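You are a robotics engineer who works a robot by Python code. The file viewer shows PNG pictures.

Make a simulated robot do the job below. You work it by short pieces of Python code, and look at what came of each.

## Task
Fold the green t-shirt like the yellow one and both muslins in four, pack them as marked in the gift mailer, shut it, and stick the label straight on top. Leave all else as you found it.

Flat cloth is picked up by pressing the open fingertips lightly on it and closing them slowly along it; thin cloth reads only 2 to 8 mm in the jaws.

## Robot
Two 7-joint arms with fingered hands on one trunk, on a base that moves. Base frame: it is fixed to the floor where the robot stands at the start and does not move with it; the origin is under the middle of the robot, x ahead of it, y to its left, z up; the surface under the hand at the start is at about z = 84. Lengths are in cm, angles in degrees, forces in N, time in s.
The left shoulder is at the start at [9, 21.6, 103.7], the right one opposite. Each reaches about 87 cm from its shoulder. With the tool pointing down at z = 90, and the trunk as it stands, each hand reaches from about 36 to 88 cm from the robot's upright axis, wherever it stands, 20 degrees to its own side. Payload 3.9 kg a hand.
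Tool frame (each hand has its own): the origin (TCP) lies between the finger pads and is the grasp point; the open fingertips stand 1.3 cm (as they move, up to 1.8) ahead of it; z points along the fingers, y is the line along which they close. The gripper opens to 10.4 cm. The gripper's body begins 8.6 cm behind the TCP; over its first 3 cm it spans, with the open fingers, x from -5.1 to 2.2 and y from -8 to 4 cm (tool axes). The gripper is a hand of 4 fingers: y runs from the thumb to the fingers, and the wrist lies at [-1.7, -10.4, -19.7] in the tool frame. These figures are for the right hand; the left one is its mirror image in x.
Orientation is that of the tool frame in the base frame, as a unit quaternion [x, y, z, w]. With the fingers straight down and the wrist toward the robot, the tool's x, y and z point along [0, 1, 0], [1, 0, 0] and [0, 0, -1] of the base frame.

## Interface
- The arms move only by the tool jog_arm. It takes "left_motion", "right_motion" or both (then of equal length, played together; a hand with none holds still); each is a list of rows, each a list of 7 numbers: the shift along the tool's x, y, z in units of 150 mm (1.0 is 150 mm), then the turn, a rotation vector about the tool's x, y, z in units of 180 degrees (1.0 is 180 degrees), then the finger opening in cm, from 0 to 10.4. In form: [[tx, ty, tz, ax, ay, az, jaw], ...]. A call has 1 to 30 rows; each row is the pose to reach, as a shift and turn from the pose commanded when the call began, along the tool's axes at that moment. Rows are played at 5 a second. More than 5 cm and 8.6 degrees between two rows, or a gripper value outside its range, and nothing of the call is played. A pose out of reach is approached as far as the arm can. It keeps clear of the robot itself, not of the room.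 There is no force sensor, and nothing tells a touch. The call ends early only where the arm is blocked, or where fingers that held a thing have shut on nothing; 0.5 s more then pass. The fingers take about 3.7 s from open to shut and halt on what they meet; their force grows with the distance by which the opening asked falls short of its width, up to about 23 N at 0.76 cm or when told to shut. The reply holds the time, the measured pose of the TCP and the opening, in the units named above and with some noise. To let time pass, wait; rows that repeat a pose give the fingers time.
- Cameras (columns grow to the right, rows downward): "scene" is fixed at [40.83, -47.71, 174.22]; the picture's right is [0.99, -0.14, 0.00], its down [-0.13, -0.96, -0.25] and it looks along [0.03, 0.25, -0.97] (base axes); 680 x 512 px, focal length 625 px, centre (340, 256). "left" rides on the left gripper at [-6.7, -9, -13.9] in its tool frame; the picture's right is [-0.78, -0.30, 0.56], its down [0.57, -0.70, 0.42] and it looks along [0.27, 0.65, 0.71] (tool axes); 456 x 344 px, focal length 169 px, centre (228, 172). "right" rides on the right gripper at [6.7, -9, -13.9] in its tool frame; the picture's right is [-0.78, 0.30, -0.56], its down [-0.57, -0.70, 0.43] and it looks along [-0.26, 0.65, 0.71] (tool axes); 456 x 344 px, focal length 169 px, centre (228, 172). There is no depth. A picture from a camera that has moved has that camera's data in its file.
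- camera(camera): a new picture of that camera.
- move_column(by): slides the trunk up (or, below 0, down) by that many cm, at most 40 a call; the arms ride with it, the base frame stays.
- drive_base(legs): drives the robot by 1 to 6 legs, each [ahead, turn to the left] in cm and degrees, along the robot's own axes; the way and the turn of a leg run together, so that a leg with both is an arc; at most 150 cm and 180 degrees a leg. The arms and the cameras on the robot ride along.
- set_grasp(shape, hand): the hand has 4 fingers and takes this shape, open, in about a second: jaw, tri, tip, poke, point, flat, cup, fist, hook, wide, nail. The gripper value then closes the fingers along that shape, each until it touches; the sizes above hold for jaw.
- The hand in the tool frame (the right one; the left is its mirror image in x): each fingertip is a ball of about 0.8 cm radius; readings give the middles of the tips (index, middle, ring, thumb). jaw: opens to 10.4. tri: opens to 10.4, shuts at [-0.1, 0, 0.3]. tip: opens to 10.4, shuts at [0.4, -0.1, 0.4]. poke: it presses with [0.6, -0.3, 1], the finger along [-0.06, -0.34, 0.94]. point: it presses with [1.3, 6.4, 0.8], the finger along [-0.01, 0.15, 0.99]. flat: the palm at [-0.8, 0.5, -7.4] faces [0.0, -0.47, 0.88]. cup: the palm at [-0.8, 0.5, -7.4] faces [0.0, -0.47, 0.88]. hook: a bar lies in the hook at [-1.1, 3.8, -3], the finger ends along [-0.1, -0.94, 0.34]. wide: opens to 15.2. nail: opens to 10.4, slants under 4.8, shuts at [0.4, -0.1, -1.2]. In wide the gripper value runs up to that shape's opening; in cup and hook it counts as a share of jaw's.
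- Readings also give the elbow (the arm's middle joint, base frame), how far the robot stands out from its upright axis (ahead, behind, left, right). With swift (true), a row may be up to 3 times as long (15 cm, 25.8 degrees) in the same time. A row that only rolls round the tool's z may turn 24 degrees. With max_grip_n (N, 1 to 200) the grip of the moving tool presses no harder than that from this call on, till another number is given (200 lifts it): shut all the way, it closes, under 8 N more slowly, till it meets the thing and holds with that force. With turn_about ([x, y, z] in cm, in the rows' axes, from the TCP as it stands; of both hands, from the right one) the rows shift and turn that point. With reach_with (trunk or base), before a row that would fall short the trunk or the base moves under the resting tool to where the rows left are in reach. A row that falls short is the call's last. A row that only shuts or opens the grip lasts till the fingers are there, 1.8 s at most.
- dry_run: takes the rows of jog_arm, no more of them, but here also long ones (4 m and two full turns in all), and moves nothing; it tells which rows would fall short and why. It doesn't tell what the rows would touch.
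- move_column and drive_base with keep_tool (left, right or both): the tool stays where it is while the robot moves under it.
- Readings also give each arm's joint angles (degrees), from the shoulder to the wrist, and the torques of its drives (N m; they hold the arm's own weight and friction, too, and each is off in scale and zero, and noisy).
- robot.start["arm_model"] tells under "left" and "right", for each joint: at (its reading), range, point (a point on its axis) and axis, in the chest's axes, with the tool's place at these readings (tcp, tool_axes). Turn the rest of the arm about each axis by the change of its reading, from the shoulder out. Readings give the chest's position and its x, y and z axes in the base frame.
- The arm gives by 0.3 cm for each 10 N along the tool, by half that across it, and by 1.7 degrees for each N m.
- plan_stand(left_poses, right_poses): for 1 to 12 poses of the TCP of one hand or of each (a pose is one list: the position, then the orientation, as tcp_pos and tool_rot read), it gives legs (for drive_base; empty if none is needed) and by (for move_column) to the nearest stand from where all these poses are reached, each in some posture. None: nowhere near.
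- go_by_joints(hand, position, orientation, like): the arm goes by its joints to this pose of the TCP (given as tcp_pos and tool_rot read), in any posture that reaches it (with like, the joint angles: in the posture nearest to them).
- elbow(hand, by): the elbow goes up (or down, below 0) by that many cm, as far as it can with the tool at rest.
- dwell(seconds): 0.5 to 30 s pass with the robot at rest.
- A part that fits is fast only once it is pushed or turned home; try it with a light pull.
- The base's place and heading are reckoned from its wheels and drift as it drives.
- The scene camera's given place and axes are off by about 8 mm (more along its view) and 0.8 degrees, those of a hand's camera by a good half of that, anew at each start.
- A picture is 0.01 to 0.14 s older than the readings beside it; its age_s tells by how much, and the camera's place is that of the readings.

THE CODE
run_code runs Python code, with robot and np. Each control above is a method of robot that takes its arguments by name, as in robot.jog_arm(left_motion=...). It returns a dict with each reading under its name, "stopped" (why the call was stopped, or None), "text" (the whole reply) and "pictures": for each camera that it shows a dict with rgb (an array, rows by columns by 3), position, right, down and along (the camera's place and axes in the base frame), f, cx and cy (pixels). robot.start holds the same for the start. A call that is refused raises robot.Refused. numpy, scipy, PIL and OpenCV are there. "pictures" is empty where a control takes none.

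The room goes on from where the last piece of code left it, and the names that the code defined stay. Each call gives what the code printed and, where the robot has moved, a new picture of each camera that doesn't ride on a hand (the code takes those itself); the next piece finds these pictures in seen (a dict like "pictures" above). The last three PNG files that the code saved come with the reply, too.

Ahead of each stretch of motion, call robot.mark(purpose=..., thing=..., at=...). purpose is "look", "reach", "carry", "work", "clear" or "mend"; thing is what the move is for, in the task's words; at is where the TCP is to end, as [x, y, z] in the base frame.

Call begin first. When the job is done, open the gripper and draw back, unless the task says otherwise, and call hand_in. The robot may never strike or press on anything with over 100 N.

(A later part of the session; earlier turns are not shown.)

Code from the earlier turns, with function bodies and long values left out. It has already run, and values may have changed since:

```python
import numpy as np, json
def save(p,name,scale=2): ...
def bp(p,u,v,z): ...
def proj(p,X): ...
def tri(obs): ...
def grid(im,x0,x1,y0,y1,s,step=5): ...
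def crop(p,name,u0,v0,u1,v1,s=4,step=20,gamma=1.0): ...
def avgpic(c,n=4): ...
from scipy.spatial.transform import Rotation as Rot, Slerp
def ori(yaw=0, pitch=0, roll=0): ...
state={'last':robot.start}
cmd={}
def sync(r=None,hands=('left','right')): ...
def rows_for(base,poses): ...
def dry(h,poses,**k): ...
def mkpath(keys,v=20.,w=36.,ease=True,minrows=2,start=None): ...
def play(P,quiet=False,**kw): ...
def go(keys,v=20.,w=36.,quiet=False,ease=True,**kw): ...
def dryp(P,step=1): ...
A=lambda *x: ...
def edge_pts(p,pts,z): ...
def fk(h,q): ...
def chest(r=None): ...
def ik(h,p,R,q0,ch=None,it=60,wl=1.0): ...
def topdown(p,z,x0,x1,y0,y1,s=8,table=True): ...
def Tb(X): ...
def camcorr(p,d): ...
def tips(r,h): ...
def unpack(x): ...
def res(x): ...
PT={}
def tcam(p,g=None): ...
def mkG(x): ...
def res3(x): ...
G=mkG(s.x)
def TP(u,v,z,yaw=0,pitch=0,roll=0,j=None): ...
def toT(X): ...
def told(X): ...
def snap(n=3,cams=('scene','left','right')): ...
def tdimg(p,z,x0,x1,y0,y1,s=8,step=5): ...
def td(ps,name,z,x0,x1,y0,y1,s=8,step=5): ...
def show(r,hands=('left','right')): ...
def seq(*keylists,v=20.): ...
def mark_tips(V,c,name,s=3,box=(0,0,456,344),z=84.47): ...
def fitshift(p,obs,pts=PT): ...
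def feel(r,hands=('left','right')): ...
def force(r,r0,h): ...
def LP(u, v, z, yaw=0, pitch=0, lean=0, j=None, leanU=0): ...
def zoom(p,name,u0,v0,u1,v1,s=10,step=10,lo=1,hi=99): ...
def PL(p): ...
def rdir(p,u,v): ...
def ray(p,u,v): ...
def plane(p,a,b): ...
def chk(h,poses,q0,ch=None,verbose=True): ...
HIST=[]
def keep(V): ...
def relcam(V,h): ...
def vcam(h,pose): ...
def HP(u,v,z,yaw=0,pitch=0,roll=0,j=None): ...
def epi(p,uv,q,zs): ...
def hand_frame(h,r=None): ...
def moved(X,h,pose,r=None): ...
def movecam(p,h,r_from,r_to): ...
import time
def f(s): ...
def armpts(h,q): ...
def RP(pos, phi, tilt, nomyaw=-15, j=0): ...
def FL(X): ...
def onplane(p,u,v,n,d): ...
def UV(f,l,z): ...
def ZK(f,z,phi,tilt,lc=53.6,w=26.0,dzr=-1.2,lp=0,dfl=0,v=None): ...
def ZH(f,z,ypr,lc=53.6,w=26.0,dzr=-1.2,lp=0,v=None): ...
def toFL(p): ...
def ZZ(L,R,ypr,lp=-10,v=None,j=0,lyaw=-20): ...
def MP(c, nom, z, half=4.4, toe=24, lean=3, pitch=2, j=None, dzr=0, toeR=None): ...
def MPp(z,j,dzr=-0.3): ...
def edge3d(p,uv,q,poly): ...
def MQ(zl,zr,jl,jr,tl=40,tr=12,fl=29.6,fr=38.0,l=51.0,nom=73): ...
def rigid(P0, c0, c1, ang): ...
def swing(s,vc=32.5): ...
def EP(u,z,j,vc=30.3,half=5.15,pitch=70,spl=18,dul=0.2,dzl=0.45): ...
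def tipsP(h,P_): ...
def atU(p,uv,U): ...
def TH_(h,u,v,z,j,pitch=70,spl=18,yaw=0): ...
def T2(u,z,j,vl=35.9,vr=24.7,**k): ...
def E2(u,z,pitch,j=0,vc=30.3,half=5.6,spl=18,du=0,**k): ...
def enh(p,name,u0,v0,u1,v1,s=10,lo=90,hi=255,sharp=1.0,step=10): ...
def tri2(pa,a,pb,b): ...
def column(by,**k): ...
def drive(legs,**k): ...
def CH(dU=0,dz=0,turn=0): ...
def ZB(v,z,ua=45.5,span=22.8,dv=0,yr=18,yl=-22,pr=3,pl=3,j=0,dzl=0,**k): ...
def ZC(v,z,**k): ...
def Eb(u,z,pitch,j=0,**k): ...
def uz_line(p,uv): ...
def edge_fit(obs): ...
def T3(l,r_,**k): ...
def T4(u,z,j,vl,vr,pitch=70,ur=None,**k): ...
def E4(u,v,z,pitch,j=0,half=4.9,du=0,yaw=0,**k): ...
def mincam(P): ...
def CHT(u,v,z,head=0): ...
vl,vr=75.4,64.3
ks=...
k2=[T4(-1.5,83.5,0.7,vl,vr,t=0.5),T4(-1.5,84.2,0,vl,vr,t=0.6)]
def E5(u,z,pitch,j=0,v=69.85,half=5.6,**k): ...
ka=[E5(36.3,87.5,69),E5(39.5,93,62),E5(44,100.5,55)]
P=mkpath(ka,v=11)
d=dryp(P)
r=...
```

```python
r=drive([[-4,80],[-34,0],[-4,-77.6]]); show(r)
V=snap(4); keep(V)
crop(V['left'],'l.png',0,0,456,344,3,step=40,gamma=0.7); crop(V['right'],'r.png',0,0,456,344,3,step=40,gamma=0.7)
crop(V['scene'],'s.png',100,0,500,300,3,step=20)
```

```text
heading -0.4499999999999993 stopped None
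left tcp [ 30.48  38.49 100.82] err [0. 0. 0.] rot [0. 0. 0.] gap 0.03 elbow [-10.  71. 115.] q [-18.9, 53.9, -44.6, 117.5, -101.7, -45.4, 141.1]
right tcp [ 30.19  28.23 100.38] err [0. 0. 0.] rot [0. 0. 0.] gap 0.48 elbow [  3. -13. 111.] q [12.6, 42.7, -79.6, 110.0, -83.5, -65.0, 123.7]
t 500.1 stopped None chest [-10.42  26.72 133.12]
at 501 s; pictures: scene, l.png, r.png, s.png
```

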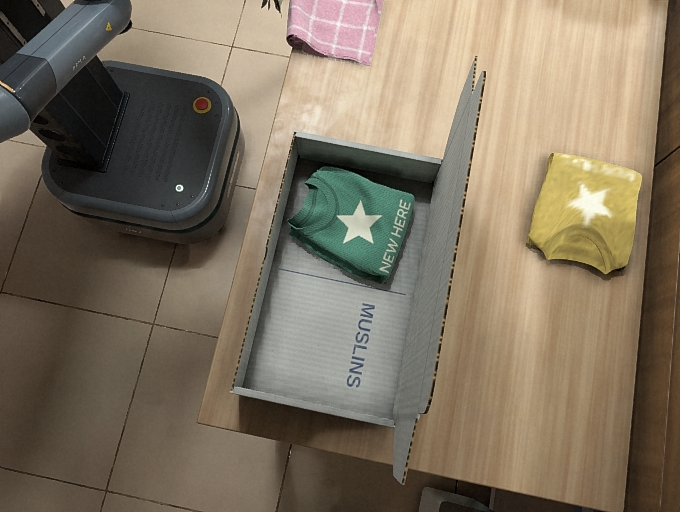

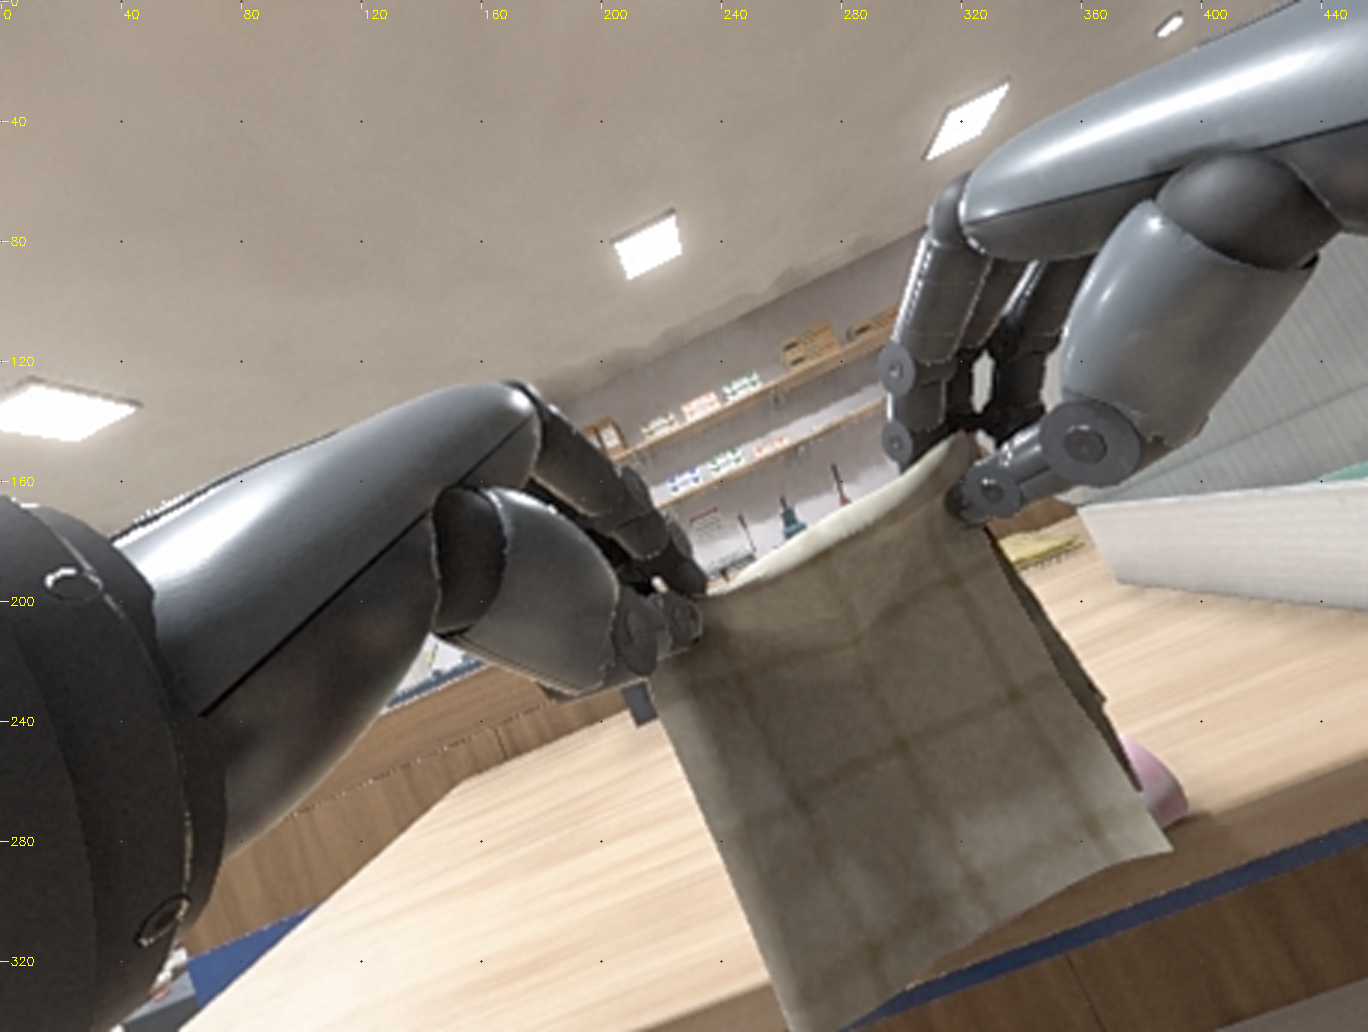

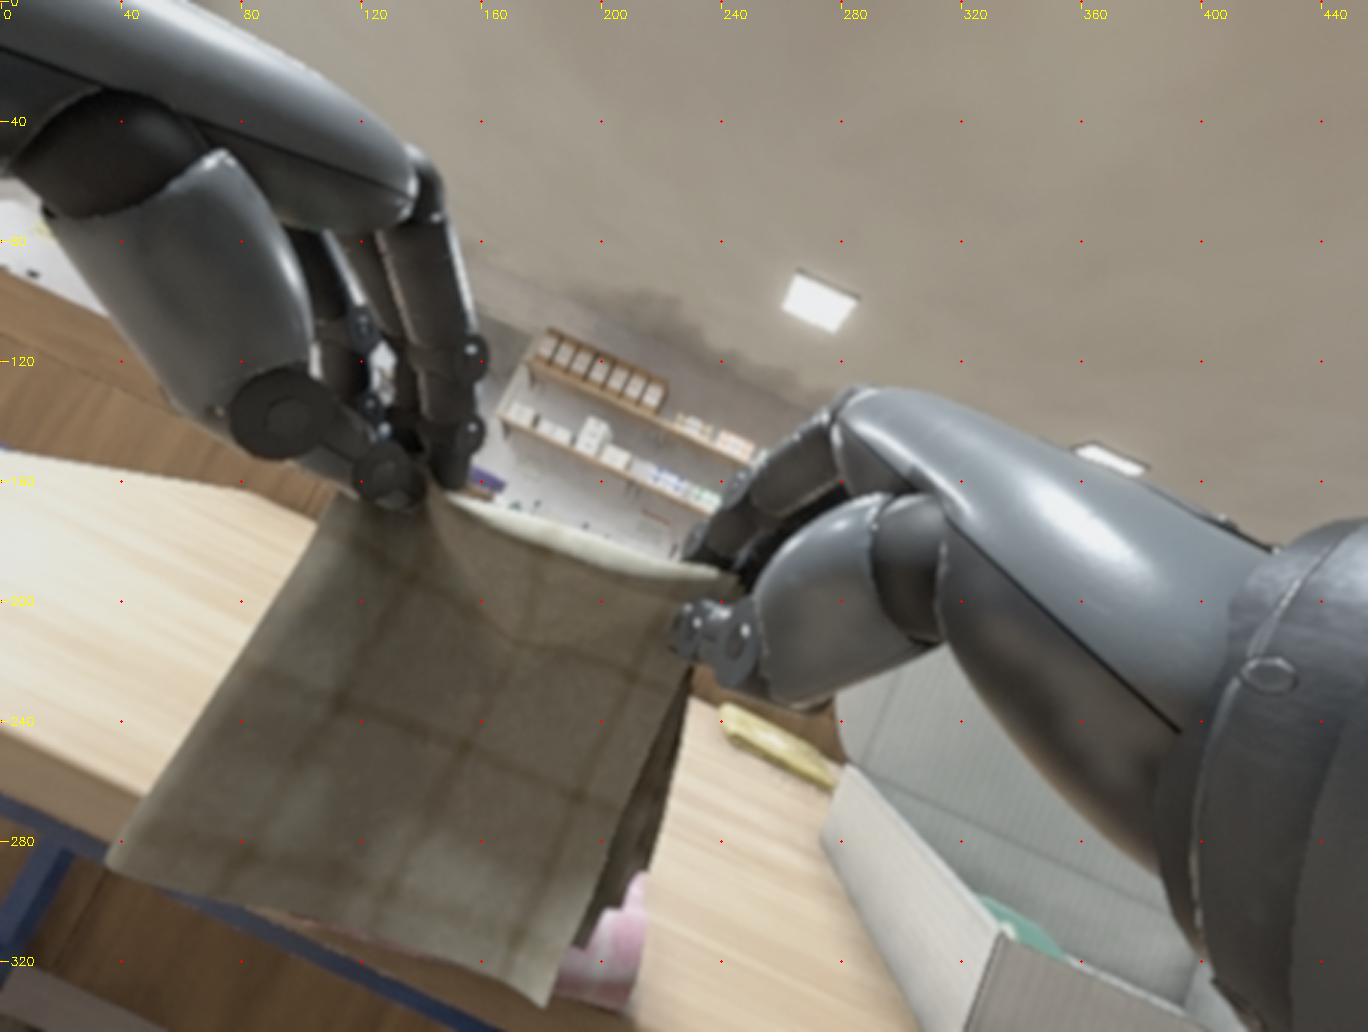

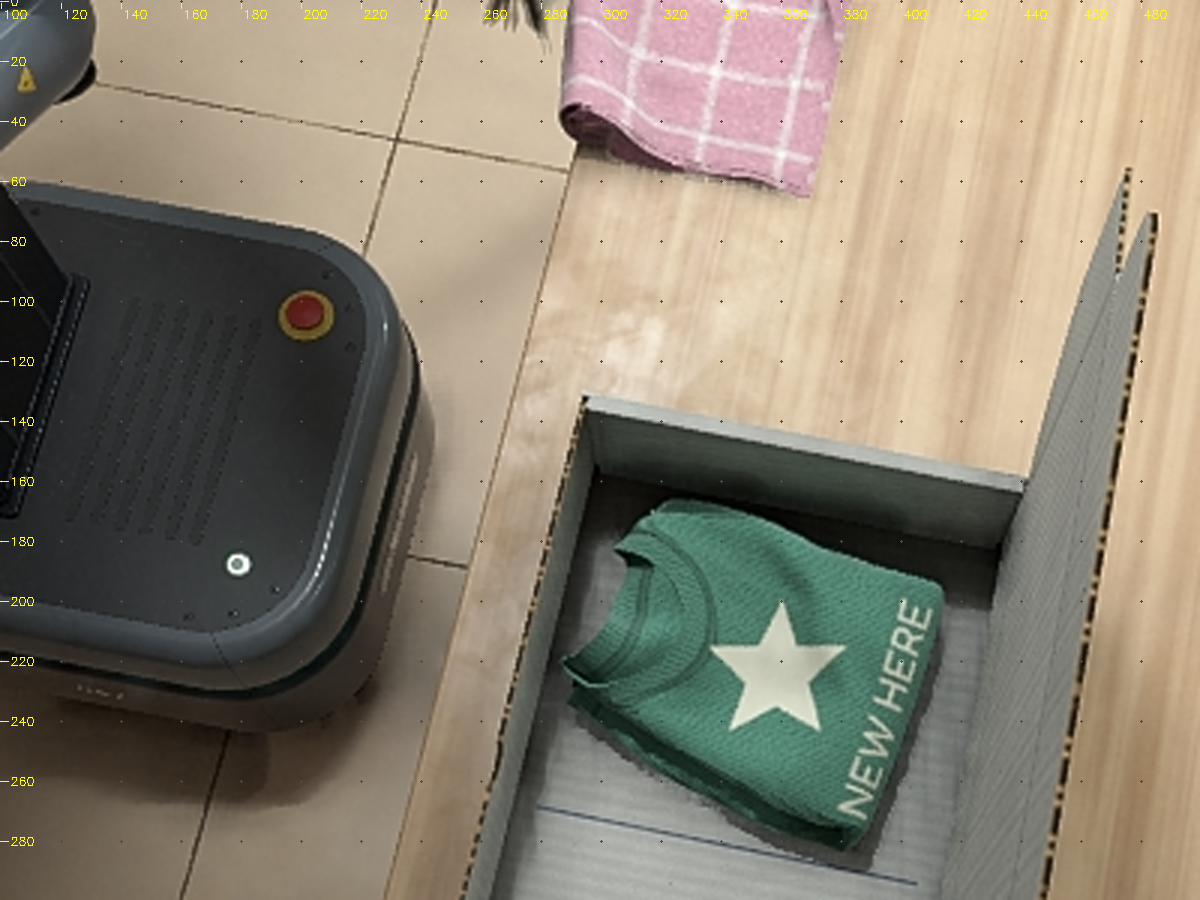

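```python
def blob(p,u,v,kind,R=7):
    a=p['rgb'].astype(float); u0,v0=int(u)-R,int(v)-R; w=a[v0:v0+2*R+1,u0:u0+2*R+1]
    m=np.clip(w[...,0]-w[...,2]-50,0,None) if kind=='stop' else np.clip(w.mean(2)-130,0,None)
    if kind=='stop': m=(m>10).astype(float)
    yy,xx=np.mgrid[0:2*R+1,0:2*R+1]; return u0+(m*xx).sum()/m.sum(),v0+(m*yy).sum()/m.sum()
old=HIST[46]['scene']; new=V['scene']
def basefeat(p,s,l,z=27):
    a=blob(p,*s,'stop',11); b=blob(p,*l,'led',6); return bp(p,*a,z)[:2],bp(p,*b,z)[:2]
for z in (20,27,34):
    a0,b0=basefeat(old,(203.5,93.5),(182,176),z); a1,b1=basefeat(new,(201.5,104.7),(179,187.7),z)
    ang=lambda a,b:np.degrees(np.arctan2(*(a-b)[::-1]))
    print(z,a0.round(2),b0.round(2),'shift',((a1+b1-a0-b0)/2).round(2),'turn %.2f'%(ang(a1,b1)-ang(a0,b0)))
s0=old['state']; s1=state['last']
print(toT(s0['chest position']),toT(s1['chest position']),s0['robot x, y, heading'],s1['robot x, y, heading'])
td([V['scene']],'t.png',85,28,56,17,42,28,5)
print(PT, G)
```

```text
20 [ 1.93 45.74] [ 2.78 20.79] shift [ 0.48 -3.43] turn -1.44
27 [ 4.31 42.19] [ 5.12 18.37] shift [ 0.46 -3.28] turn -1.44
34 [ 6.68 38.64] [ 7.46 15.95] shift [ 0.44 -3.12] turn -1.44
[-10.43  30.15 116.1 ] [-10.42  26.72 133.12] [0.32, 32.03, -18.9] [-0.83, 28.69, -19.8]
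{'hemR': array([38.8 , 21.7 , 84.44]), 'hemL': array([39.18, 48.53, 84.45]), 'armR': array([59.15, 21.23, 84.49]), 'sbR': array([57.64, 17.79, 84.51]), 'stR': array([64.64, 13.22, 84.48]), 'neckR': array([74.39, 30.12, 84.46]), 'neckL': array([74.49, 39.43, 84.46]), 'sbL': array([58.07, 52.28, 84.53]), 'armL': array([59.43, 48.45, 84.44]), 'stL': array([65.25, 56.6 , 84.48]), 'lineFar': array([ 61.22, -13.17,  84.13]), 'lineNear': array([ 42.11, -12.91,  84.17]), 'T': array([57.32,  1.7 , 84.7 ]), 'frontL': array([40.83,  6.1 , 91.07]), 'frontR': array([ 40.3 , -31.79,  90.5 ]), 'flapL': array([ 62.65,  10.84, 109.99]), 'star': array([86.16,  5.58, 85.46]), 'pink': array([38.84, 72.49, 84.79]), 'lidR': array([ 62.3 , -30.56, 112.95]), 'hingeL': array([62.67,  5.66, 91.74])} {'R': Rotation.from_matrix(array([[ 0.94, -0.33,  0.  ],
                            [ 0.33,  0.94,  0.  ],
                            [ 0.  ,  0.  ,  1.  ]])), 't': array([-0.24, -0.21,  0.  ])}
at 501 s; pictures: t.png
```

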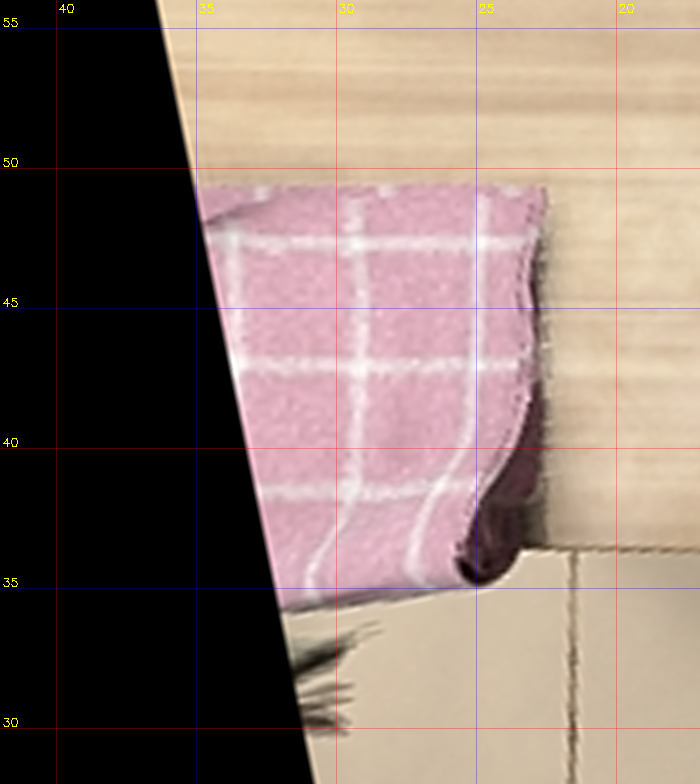

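```python
def drift(shift,turn,about):
    D=Rot.from_euler('z',turn,degrees=True); c_=A(about[0],about[1],0)
    G['t']=D.apply(G['t']-c_)+c_+A(shift[0],shift[1],0); G['R']=D*G['R']
drift((0.45,0.39),-0.54,(4.7,27))
OFF={'left':A(0.15,0.5,-0.2),'right':A(0.7,-0.45,0.3)}; E=36.1
print([(toT(cmd[h][0])+OFF[h]).round(2) for h in cmd])
def E5(u,z,pitch,j=0,v=30.3,half=5.55,**k): return E4(u,v,z,pitch,j,half=half,**k)
ka=[E5(40,102.5,55,v=31.5),E5(49.5,101,52,t=1.2)]
kb=[E5(47,97.5,54),E5(41.5,92.8,62),E5(36.4,89.2,70)]
P=seq(ka,kb,v=11); d=dryp(P); print(d.split('\n')[0],mincam(P))
if d.startswith('every'):
    robot.mark(purpose='carry',thing='beige muslin',at=told([35.7,25.2,88.9]))
    r=go(ka,v=12,quiet=True); time.sleep(0.8); r=go(kb,v=9); feel(r)
    V=snap(4); keep(V)
    crop(V['left'],'l.png',170,110,420,320,5,step=20,gamma=0.7); crop(V['right'],'r.png',40,110,290,320,5,step=20,gamma=0.7)
    td([V['scene']],'t.png',86,28,56,17,42,28,5)
```

```text
[array([ 31.19,  39.13, 100.62]), array([ 31.35,  27.93, 100.68])]
every row is in reach 5.4029762896402245
left tcp [36.26 35.31 89.37] err [ 0.01 -0.04 -0.03] rot [-0.   0.1  0.1] gap 0.03 elbow [  0.  64. 108.] q [2.1, 35.1, -57.8, 74.6, -121.6, -65.9, 162.1]
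right tcp [35.69 25.23 88.85] err [-0.01  0.03 -0.05] rot [ 0.2 -0.2  0. ] gap 0.48 elbow [  6.  -6. 108.] q [17.0, 29.5, -80.7, 68.5, -102.6, -76.8, 153.0]
t 507.9 stopped None chest [ -9.91  27.22 133.15]
left z 89.37 err -0.03 rot [-0.   0.1  0.1] gap 0.03 [[-0.75, 0.81, 0.4], [1.08, 0.84, 0.41], [3.02, 0.22, 0.11], [0.07, -0.39, 0.1]] [5.32, 2.13, 2.51, 8.05, 0.35, -1.27, -0.01]
right z 88.85 err -0.05 rot [ 0.2 -0.2  0. ] gap 0.48 [[0.81, 0.9, 0.29], [-1.16, 1.11, 0.41], [-3.0, 0.37, 0.16], [-0.12, -0.62, 0.13]] [7.17, -0.61, 3.26, 5.57, -0.21, -1.11, -0.04]
at 508 s; pictures: scene, l.png, r.png, t.png
```

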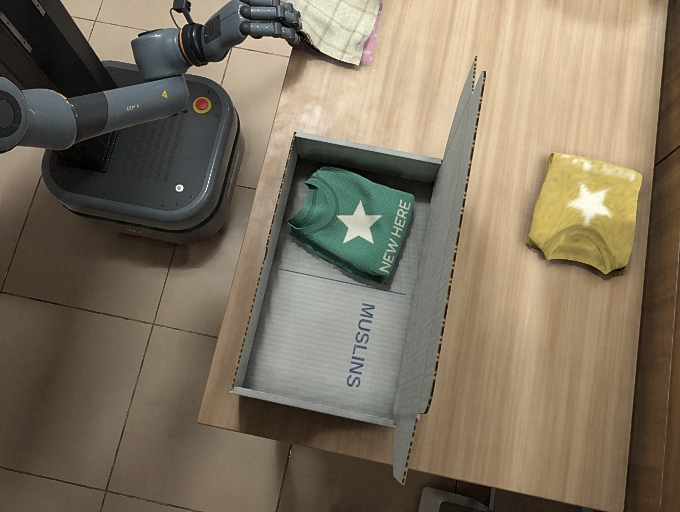

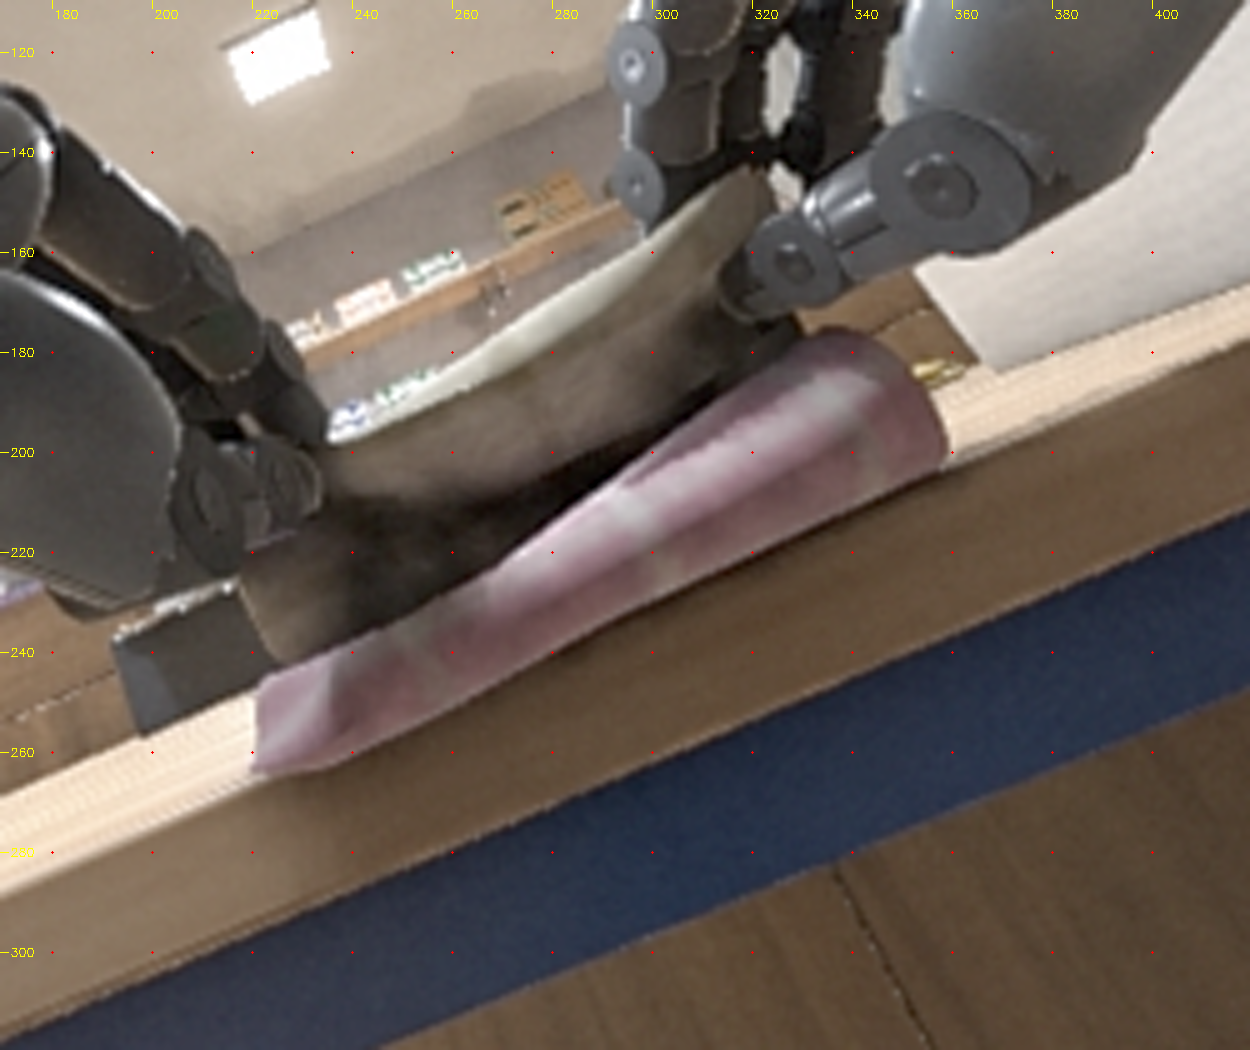

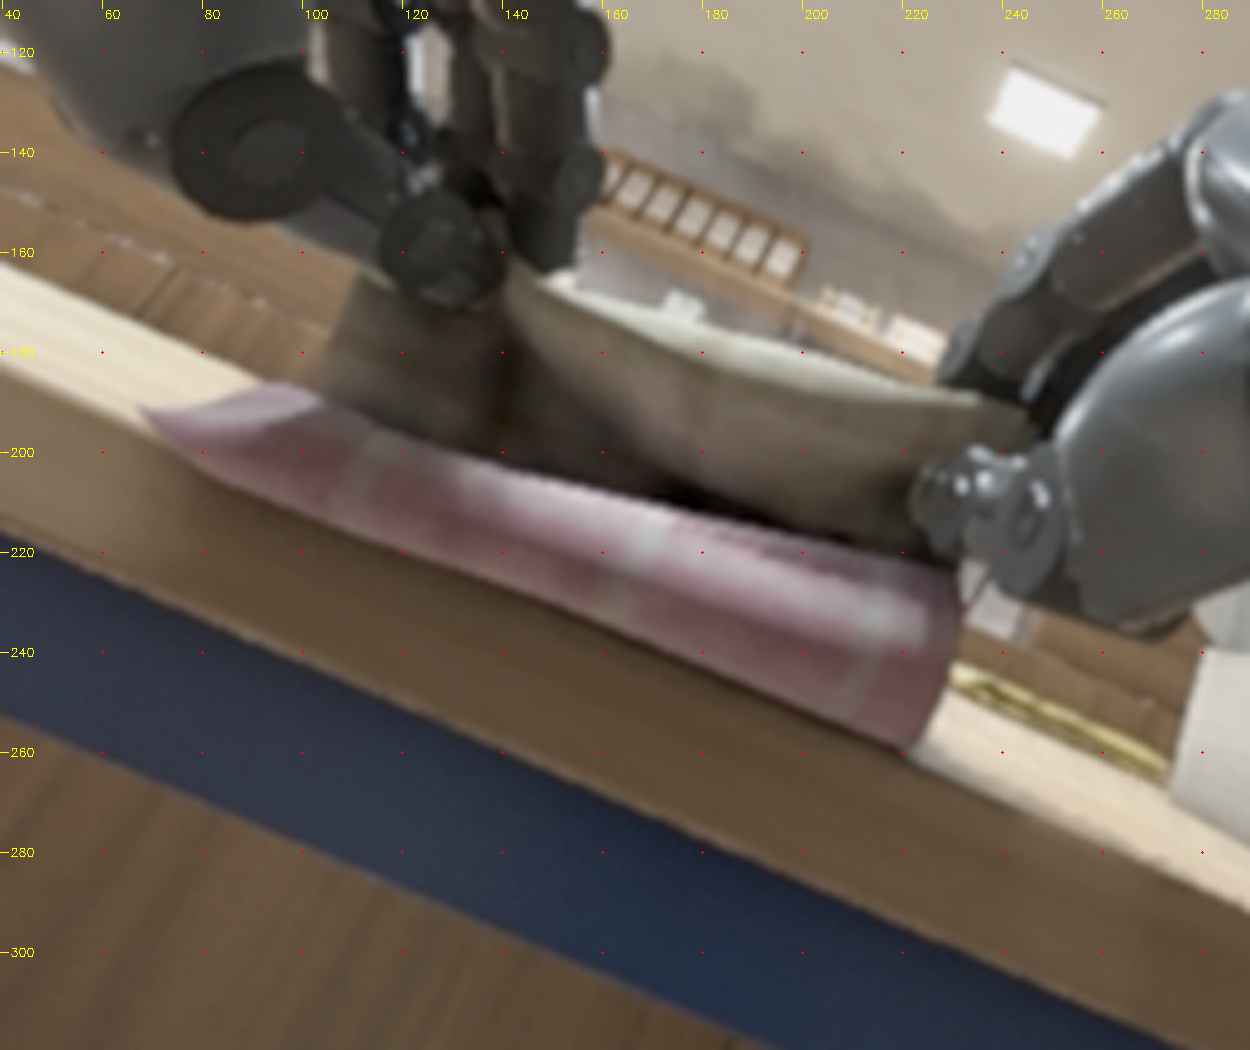

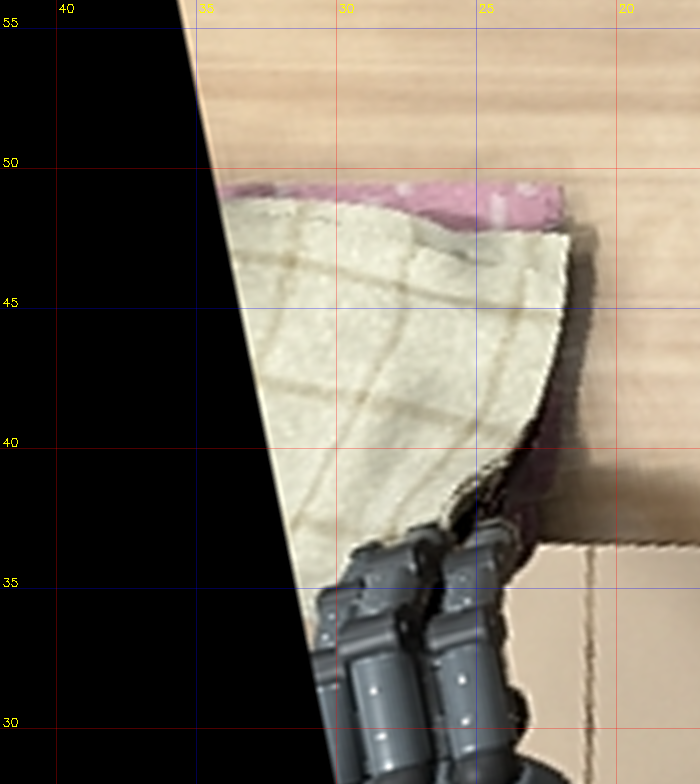

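```python
SPL={'left':18,'right':18}
k1=[T4(-0.3,88.2,1.2,35.85,24.75,t=0.5),T4(-2.2,88.3,2.6,35.85,24.75,t=0.5),T4(-5.2,87.6,4.2,35.85,24.9,t=0.6)]
SPL={'left':23,'right':15}; vl,vr=35.8,25.7
k1+=[T4(-6.2,83.5,7.2,vl,25.4,t=1.1),T4(-5.0,80.4,8.7,vl,vr,t=0.7)]
k2=[T4(-1.6,80.1,8.6,vl,vr),T4(-0.8,80.15,4.35,vl,vr,t=1.6),T4(-1.6,81.2,3.3,vl,vr,t=0.7),T4(-1.5,82.4,2.2,vl,vr,t=0.5)]
P=seq(k1,k2,v=11); d=dryp(P); print(d.split('\n')[0],mincam(P))
if d.startswith('every'):
    robot.mark(purpose='reach',thing='both muslins',at=told([34.3,26.1,84.8]))
    r=go(k1,v=11)
    Vo=V; V=snap(4); keep(V)
    crop(V['left'],'l.png',170,110,420,320,5,step=20,gamma=0.7); crop(V['right'],'r.png',40,110,290,320,5,step=20,gamma=0.7)
    td([V['scene']],'t.png',86,28,56,17,42,28,5)
```

```text
every row is in reach 5.158075817549565
left tcp [32.46 35.41 85.62] err [-0.02 -0.01  0.01] rot [0.  0.2 0.1] gap 8.67 elbow [  0.  63. 108.] q [2.4, 34.0, -62.3, 66.7, -125.7, -72.2, 170.0]
right tcp [31.98 26.13 85.1 ] err [ 0.06  0.06 -0.01] rot [-0.1 -0.   0.2] gap 8.77 elbow [  4.  -3. 106.] q [13.5, 22.7, -83.0, 59.1, -103.6, -83.1, 153.3]
t 512.3 stopped None chest [ -9.93  27.24 133.15]
at 512 s; pictures: scene, l.png, r.png, t.png
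```

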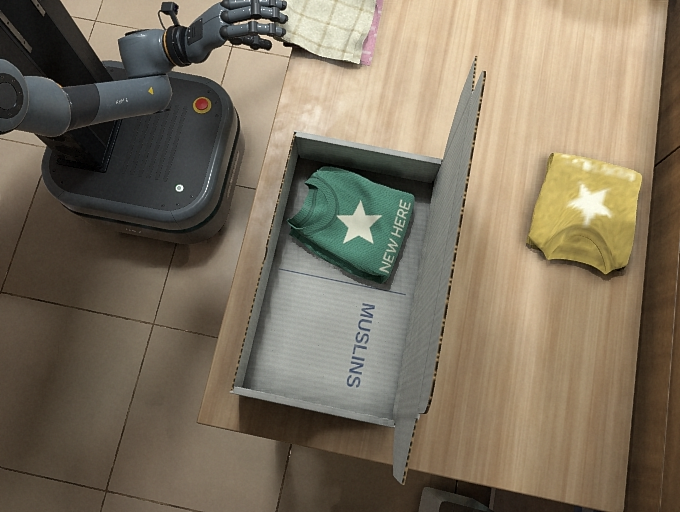

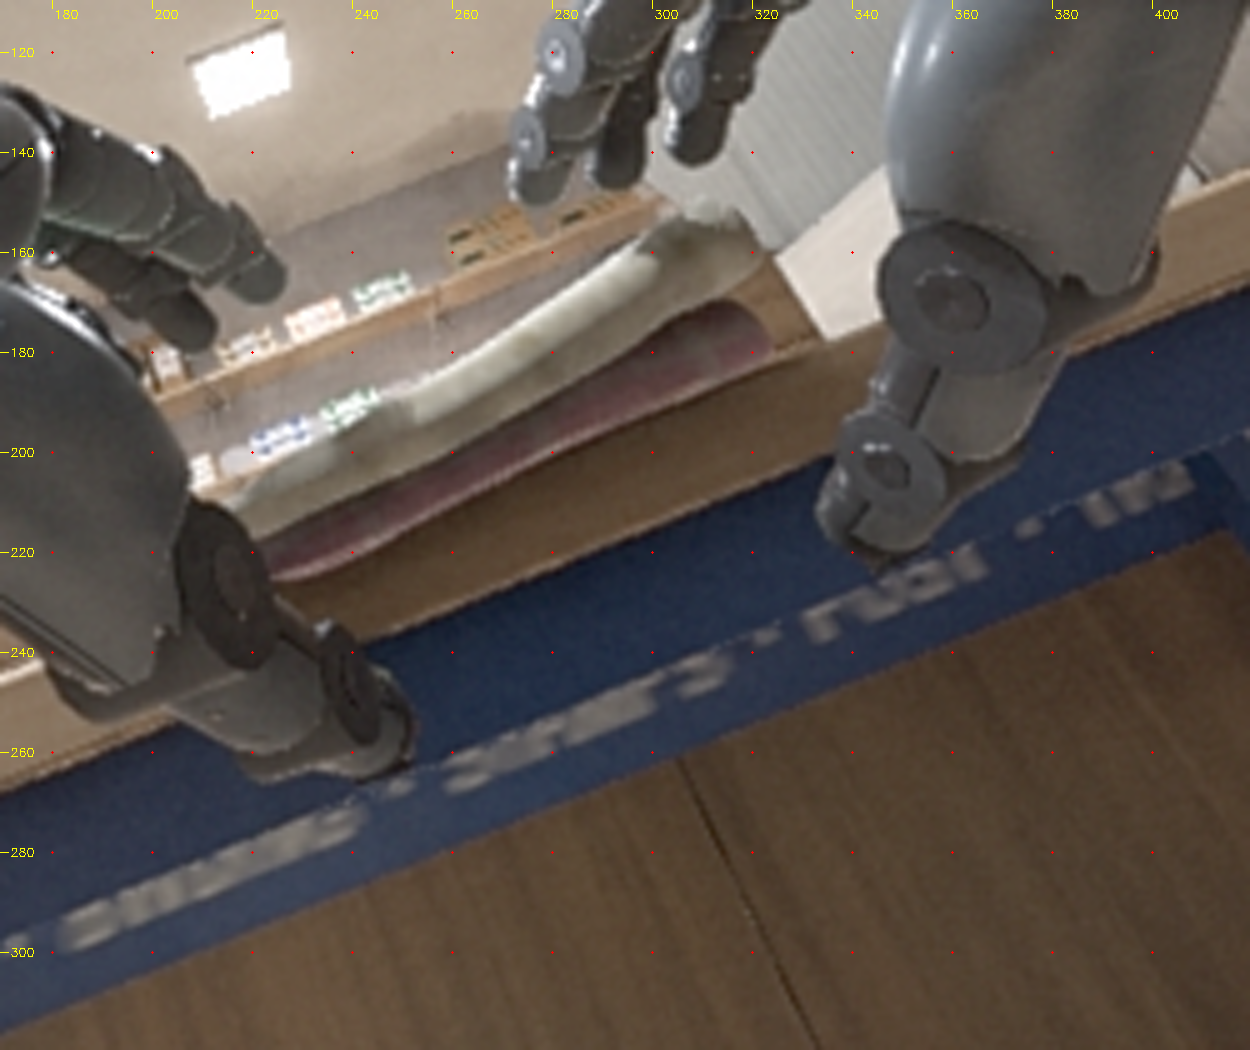

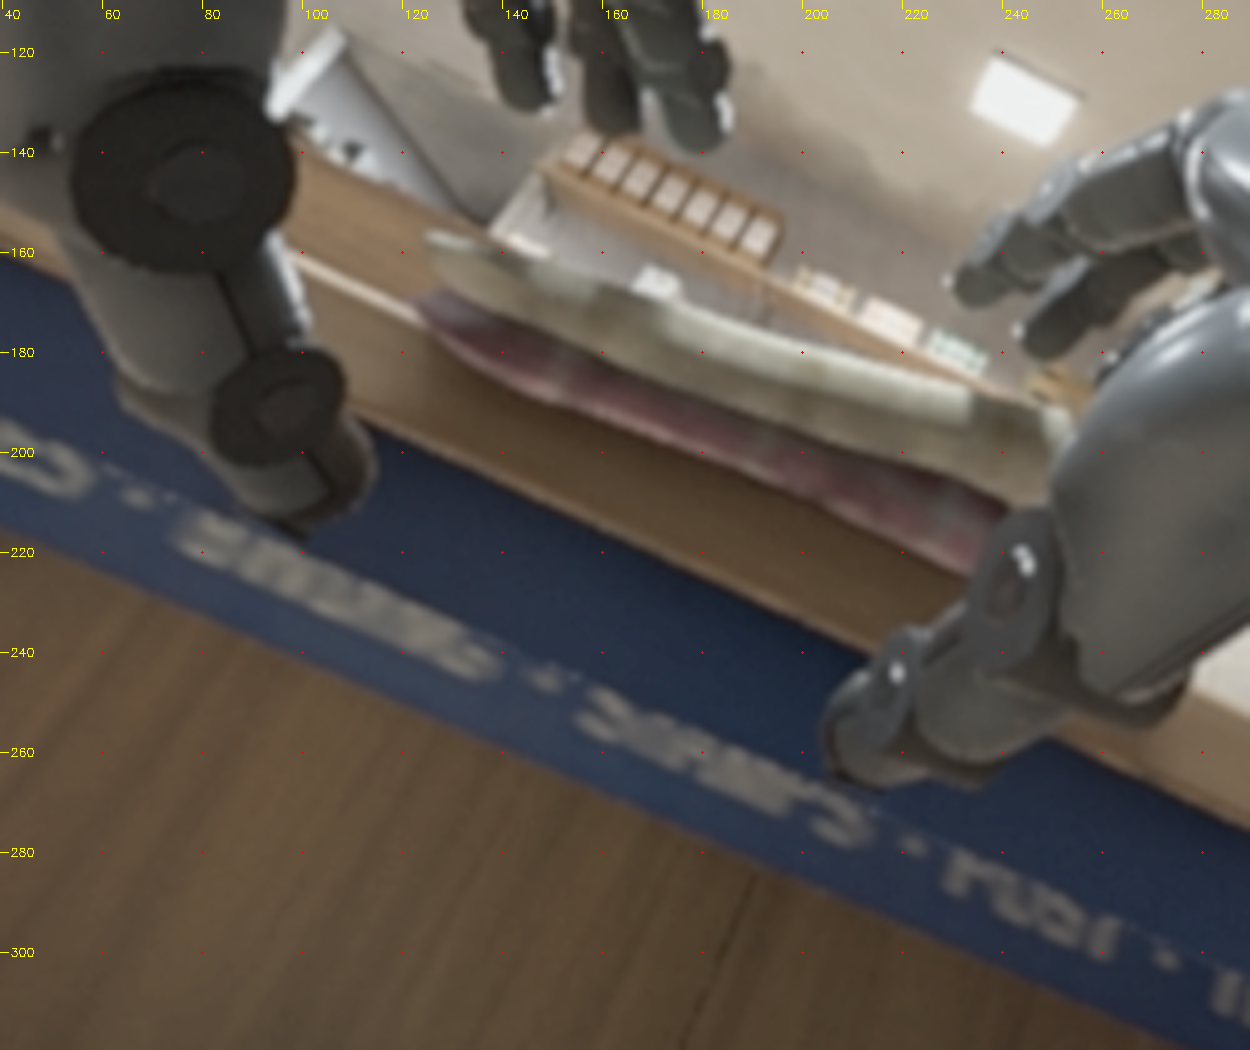

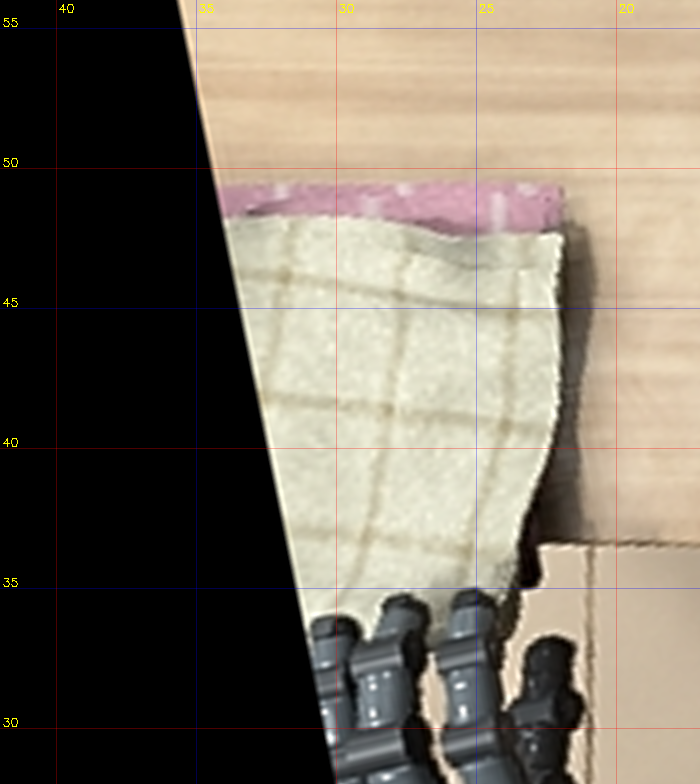

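```python
H3=HIST[-3]
print('left',edge_fit([(V['left'],(334,178)),(H3['left'],(400,272))])+A(0.45,0,0)[:2]*1, edge_fit([(V['left'],(340,176)),(Vo['left'],(365,200))]),edge_fit([(V['left'],(172,245.5)),(Vo['left'],(200,274))]))
print('right',edge_fit([(V['right'],(118,172.5)),(H3['right'],(20,251))])+A(0.45,0,0)[:2], edge_fit([(V['right'],(118,172.5)),(Vo['right'],(60,191))]),edge_fit([(V['right'],(284,255)),(Vo['right'],(260,278))]))
print(atU(V['left'],(334,178),35.95),atU(V['right'],(118,172.5),35.4))
mark_tips(V,'scene','s.png',7,(200,0,330,80))
for nm,uv in [('beige R top',(312,151)),('pink R',(322,178))]: print('L',nm,atU(V['left'],uv,34.5))
for nm,uv in [('beige L',(125,157)),('pink L',(123,171))]: print('R',nm,atU(V['right'],uv,33.5))
```

```text
left [36.58 84.31] [37.37 84.37] [37.7  84.17]
right [36.03 83.29] [35.78 83.31] [39.12 83.  ]
[35.95 21.98 84.29] [35.4  39.24 83.28]
L beige R top [34.5  23.33 88.1 ]
L pink R [34.5  24.04 84.66]
R beige L [33.5  38.72 84.9 ]
R pink L [33.5  38.03 83.48]
at 512 s; pictures: s.png
```

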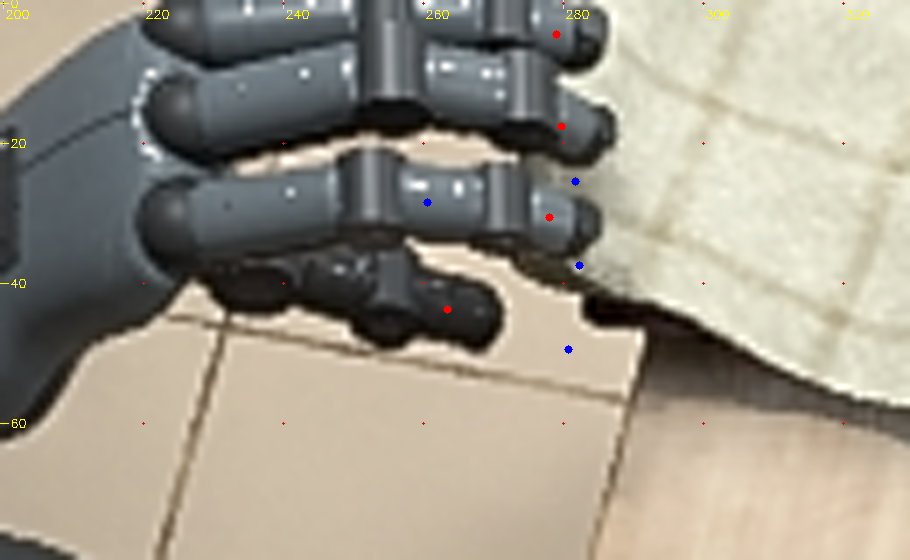

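```python
OFF['right']=A(0.6,-0.45,0.6); E=36.25
k2=[T4(-1.6,80.1,8.6,vl,vr),T4(-0.7,80.15,4.35,vl,vr,t=1.6),T4(-1.55,81.2,3.3,vl,vr,t=0.7),T4(-1.45,82.4,2.2,vl,vr,t=0.5)]
k3=[T4(-1.4,83.6,1.0,vl,vr,t=0.5),T4(-1.4,84.3,0,vl,vr,t=0.6)]
d=dryp(seq(k2,k3,v=11)); print(d.split('\n')[0])
if d.startswith('every'):
    r=go(k2,v=11); feel(r)
    V=snap(4); keep(V)
    crop(V['left'],'l.png',190,120,380,260,7,step=10,gamma=0.7); crop(V['right'],'r.png',80,120,290,260,6,step=10,gamma=0.7)
    td([V['scene']],'t.png',85.5,28,56,17,42,28,5)
```

```text
every row is in reach
left tcp [35.14 35.4  84.54] err [ 0.07 -0.02 -0.02] rot [0.2 0.2 0.1] gap 1.63 elbow [  6.  63. 108.] q [14.7, 33.5, -79.0, 59.4, -109.7, -79.4, 169.3]
right tcp [34.66 26.05 83.74] err [ 0.06 -0.02 -0.02] rot [ 0.  -0.1  0.1] gap 2.23 elbow [  6.  -2. 106.] q [15.8, 19.4, -82.1, 51.8, -103.1, -82.0, 157.3]
t 517.3 stopped None chest [ -9.91  27.24 133.05]
left z 84.54 err -0.02 rot [0.2 0.2 0.1] gap 1.63 [[-0.8, 1.5, 0.34], [1.13, 1.86, 0.33], [3.01, 1.21, 0.03], [0.0, -1.44, 0.18]] [6.87, 2.69, 2.15, 5.15, 0.21, -1.44, 0.0]
right z 83.74 err -0.02 rot [ 0.  -0.1  0.1] gap 2.23 [[0.87, 1.99, 0.45], [-1.1, 1.87, 0.45], [-3.13, 1.88, 0.0], [-0.02, -2.19, 0.28]] [6.89, -1.99, 2.47, 4.86, -0.13, -1.06, -0.08]
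at 518 s; pictures: scene, l.png, r.png, t.png
```

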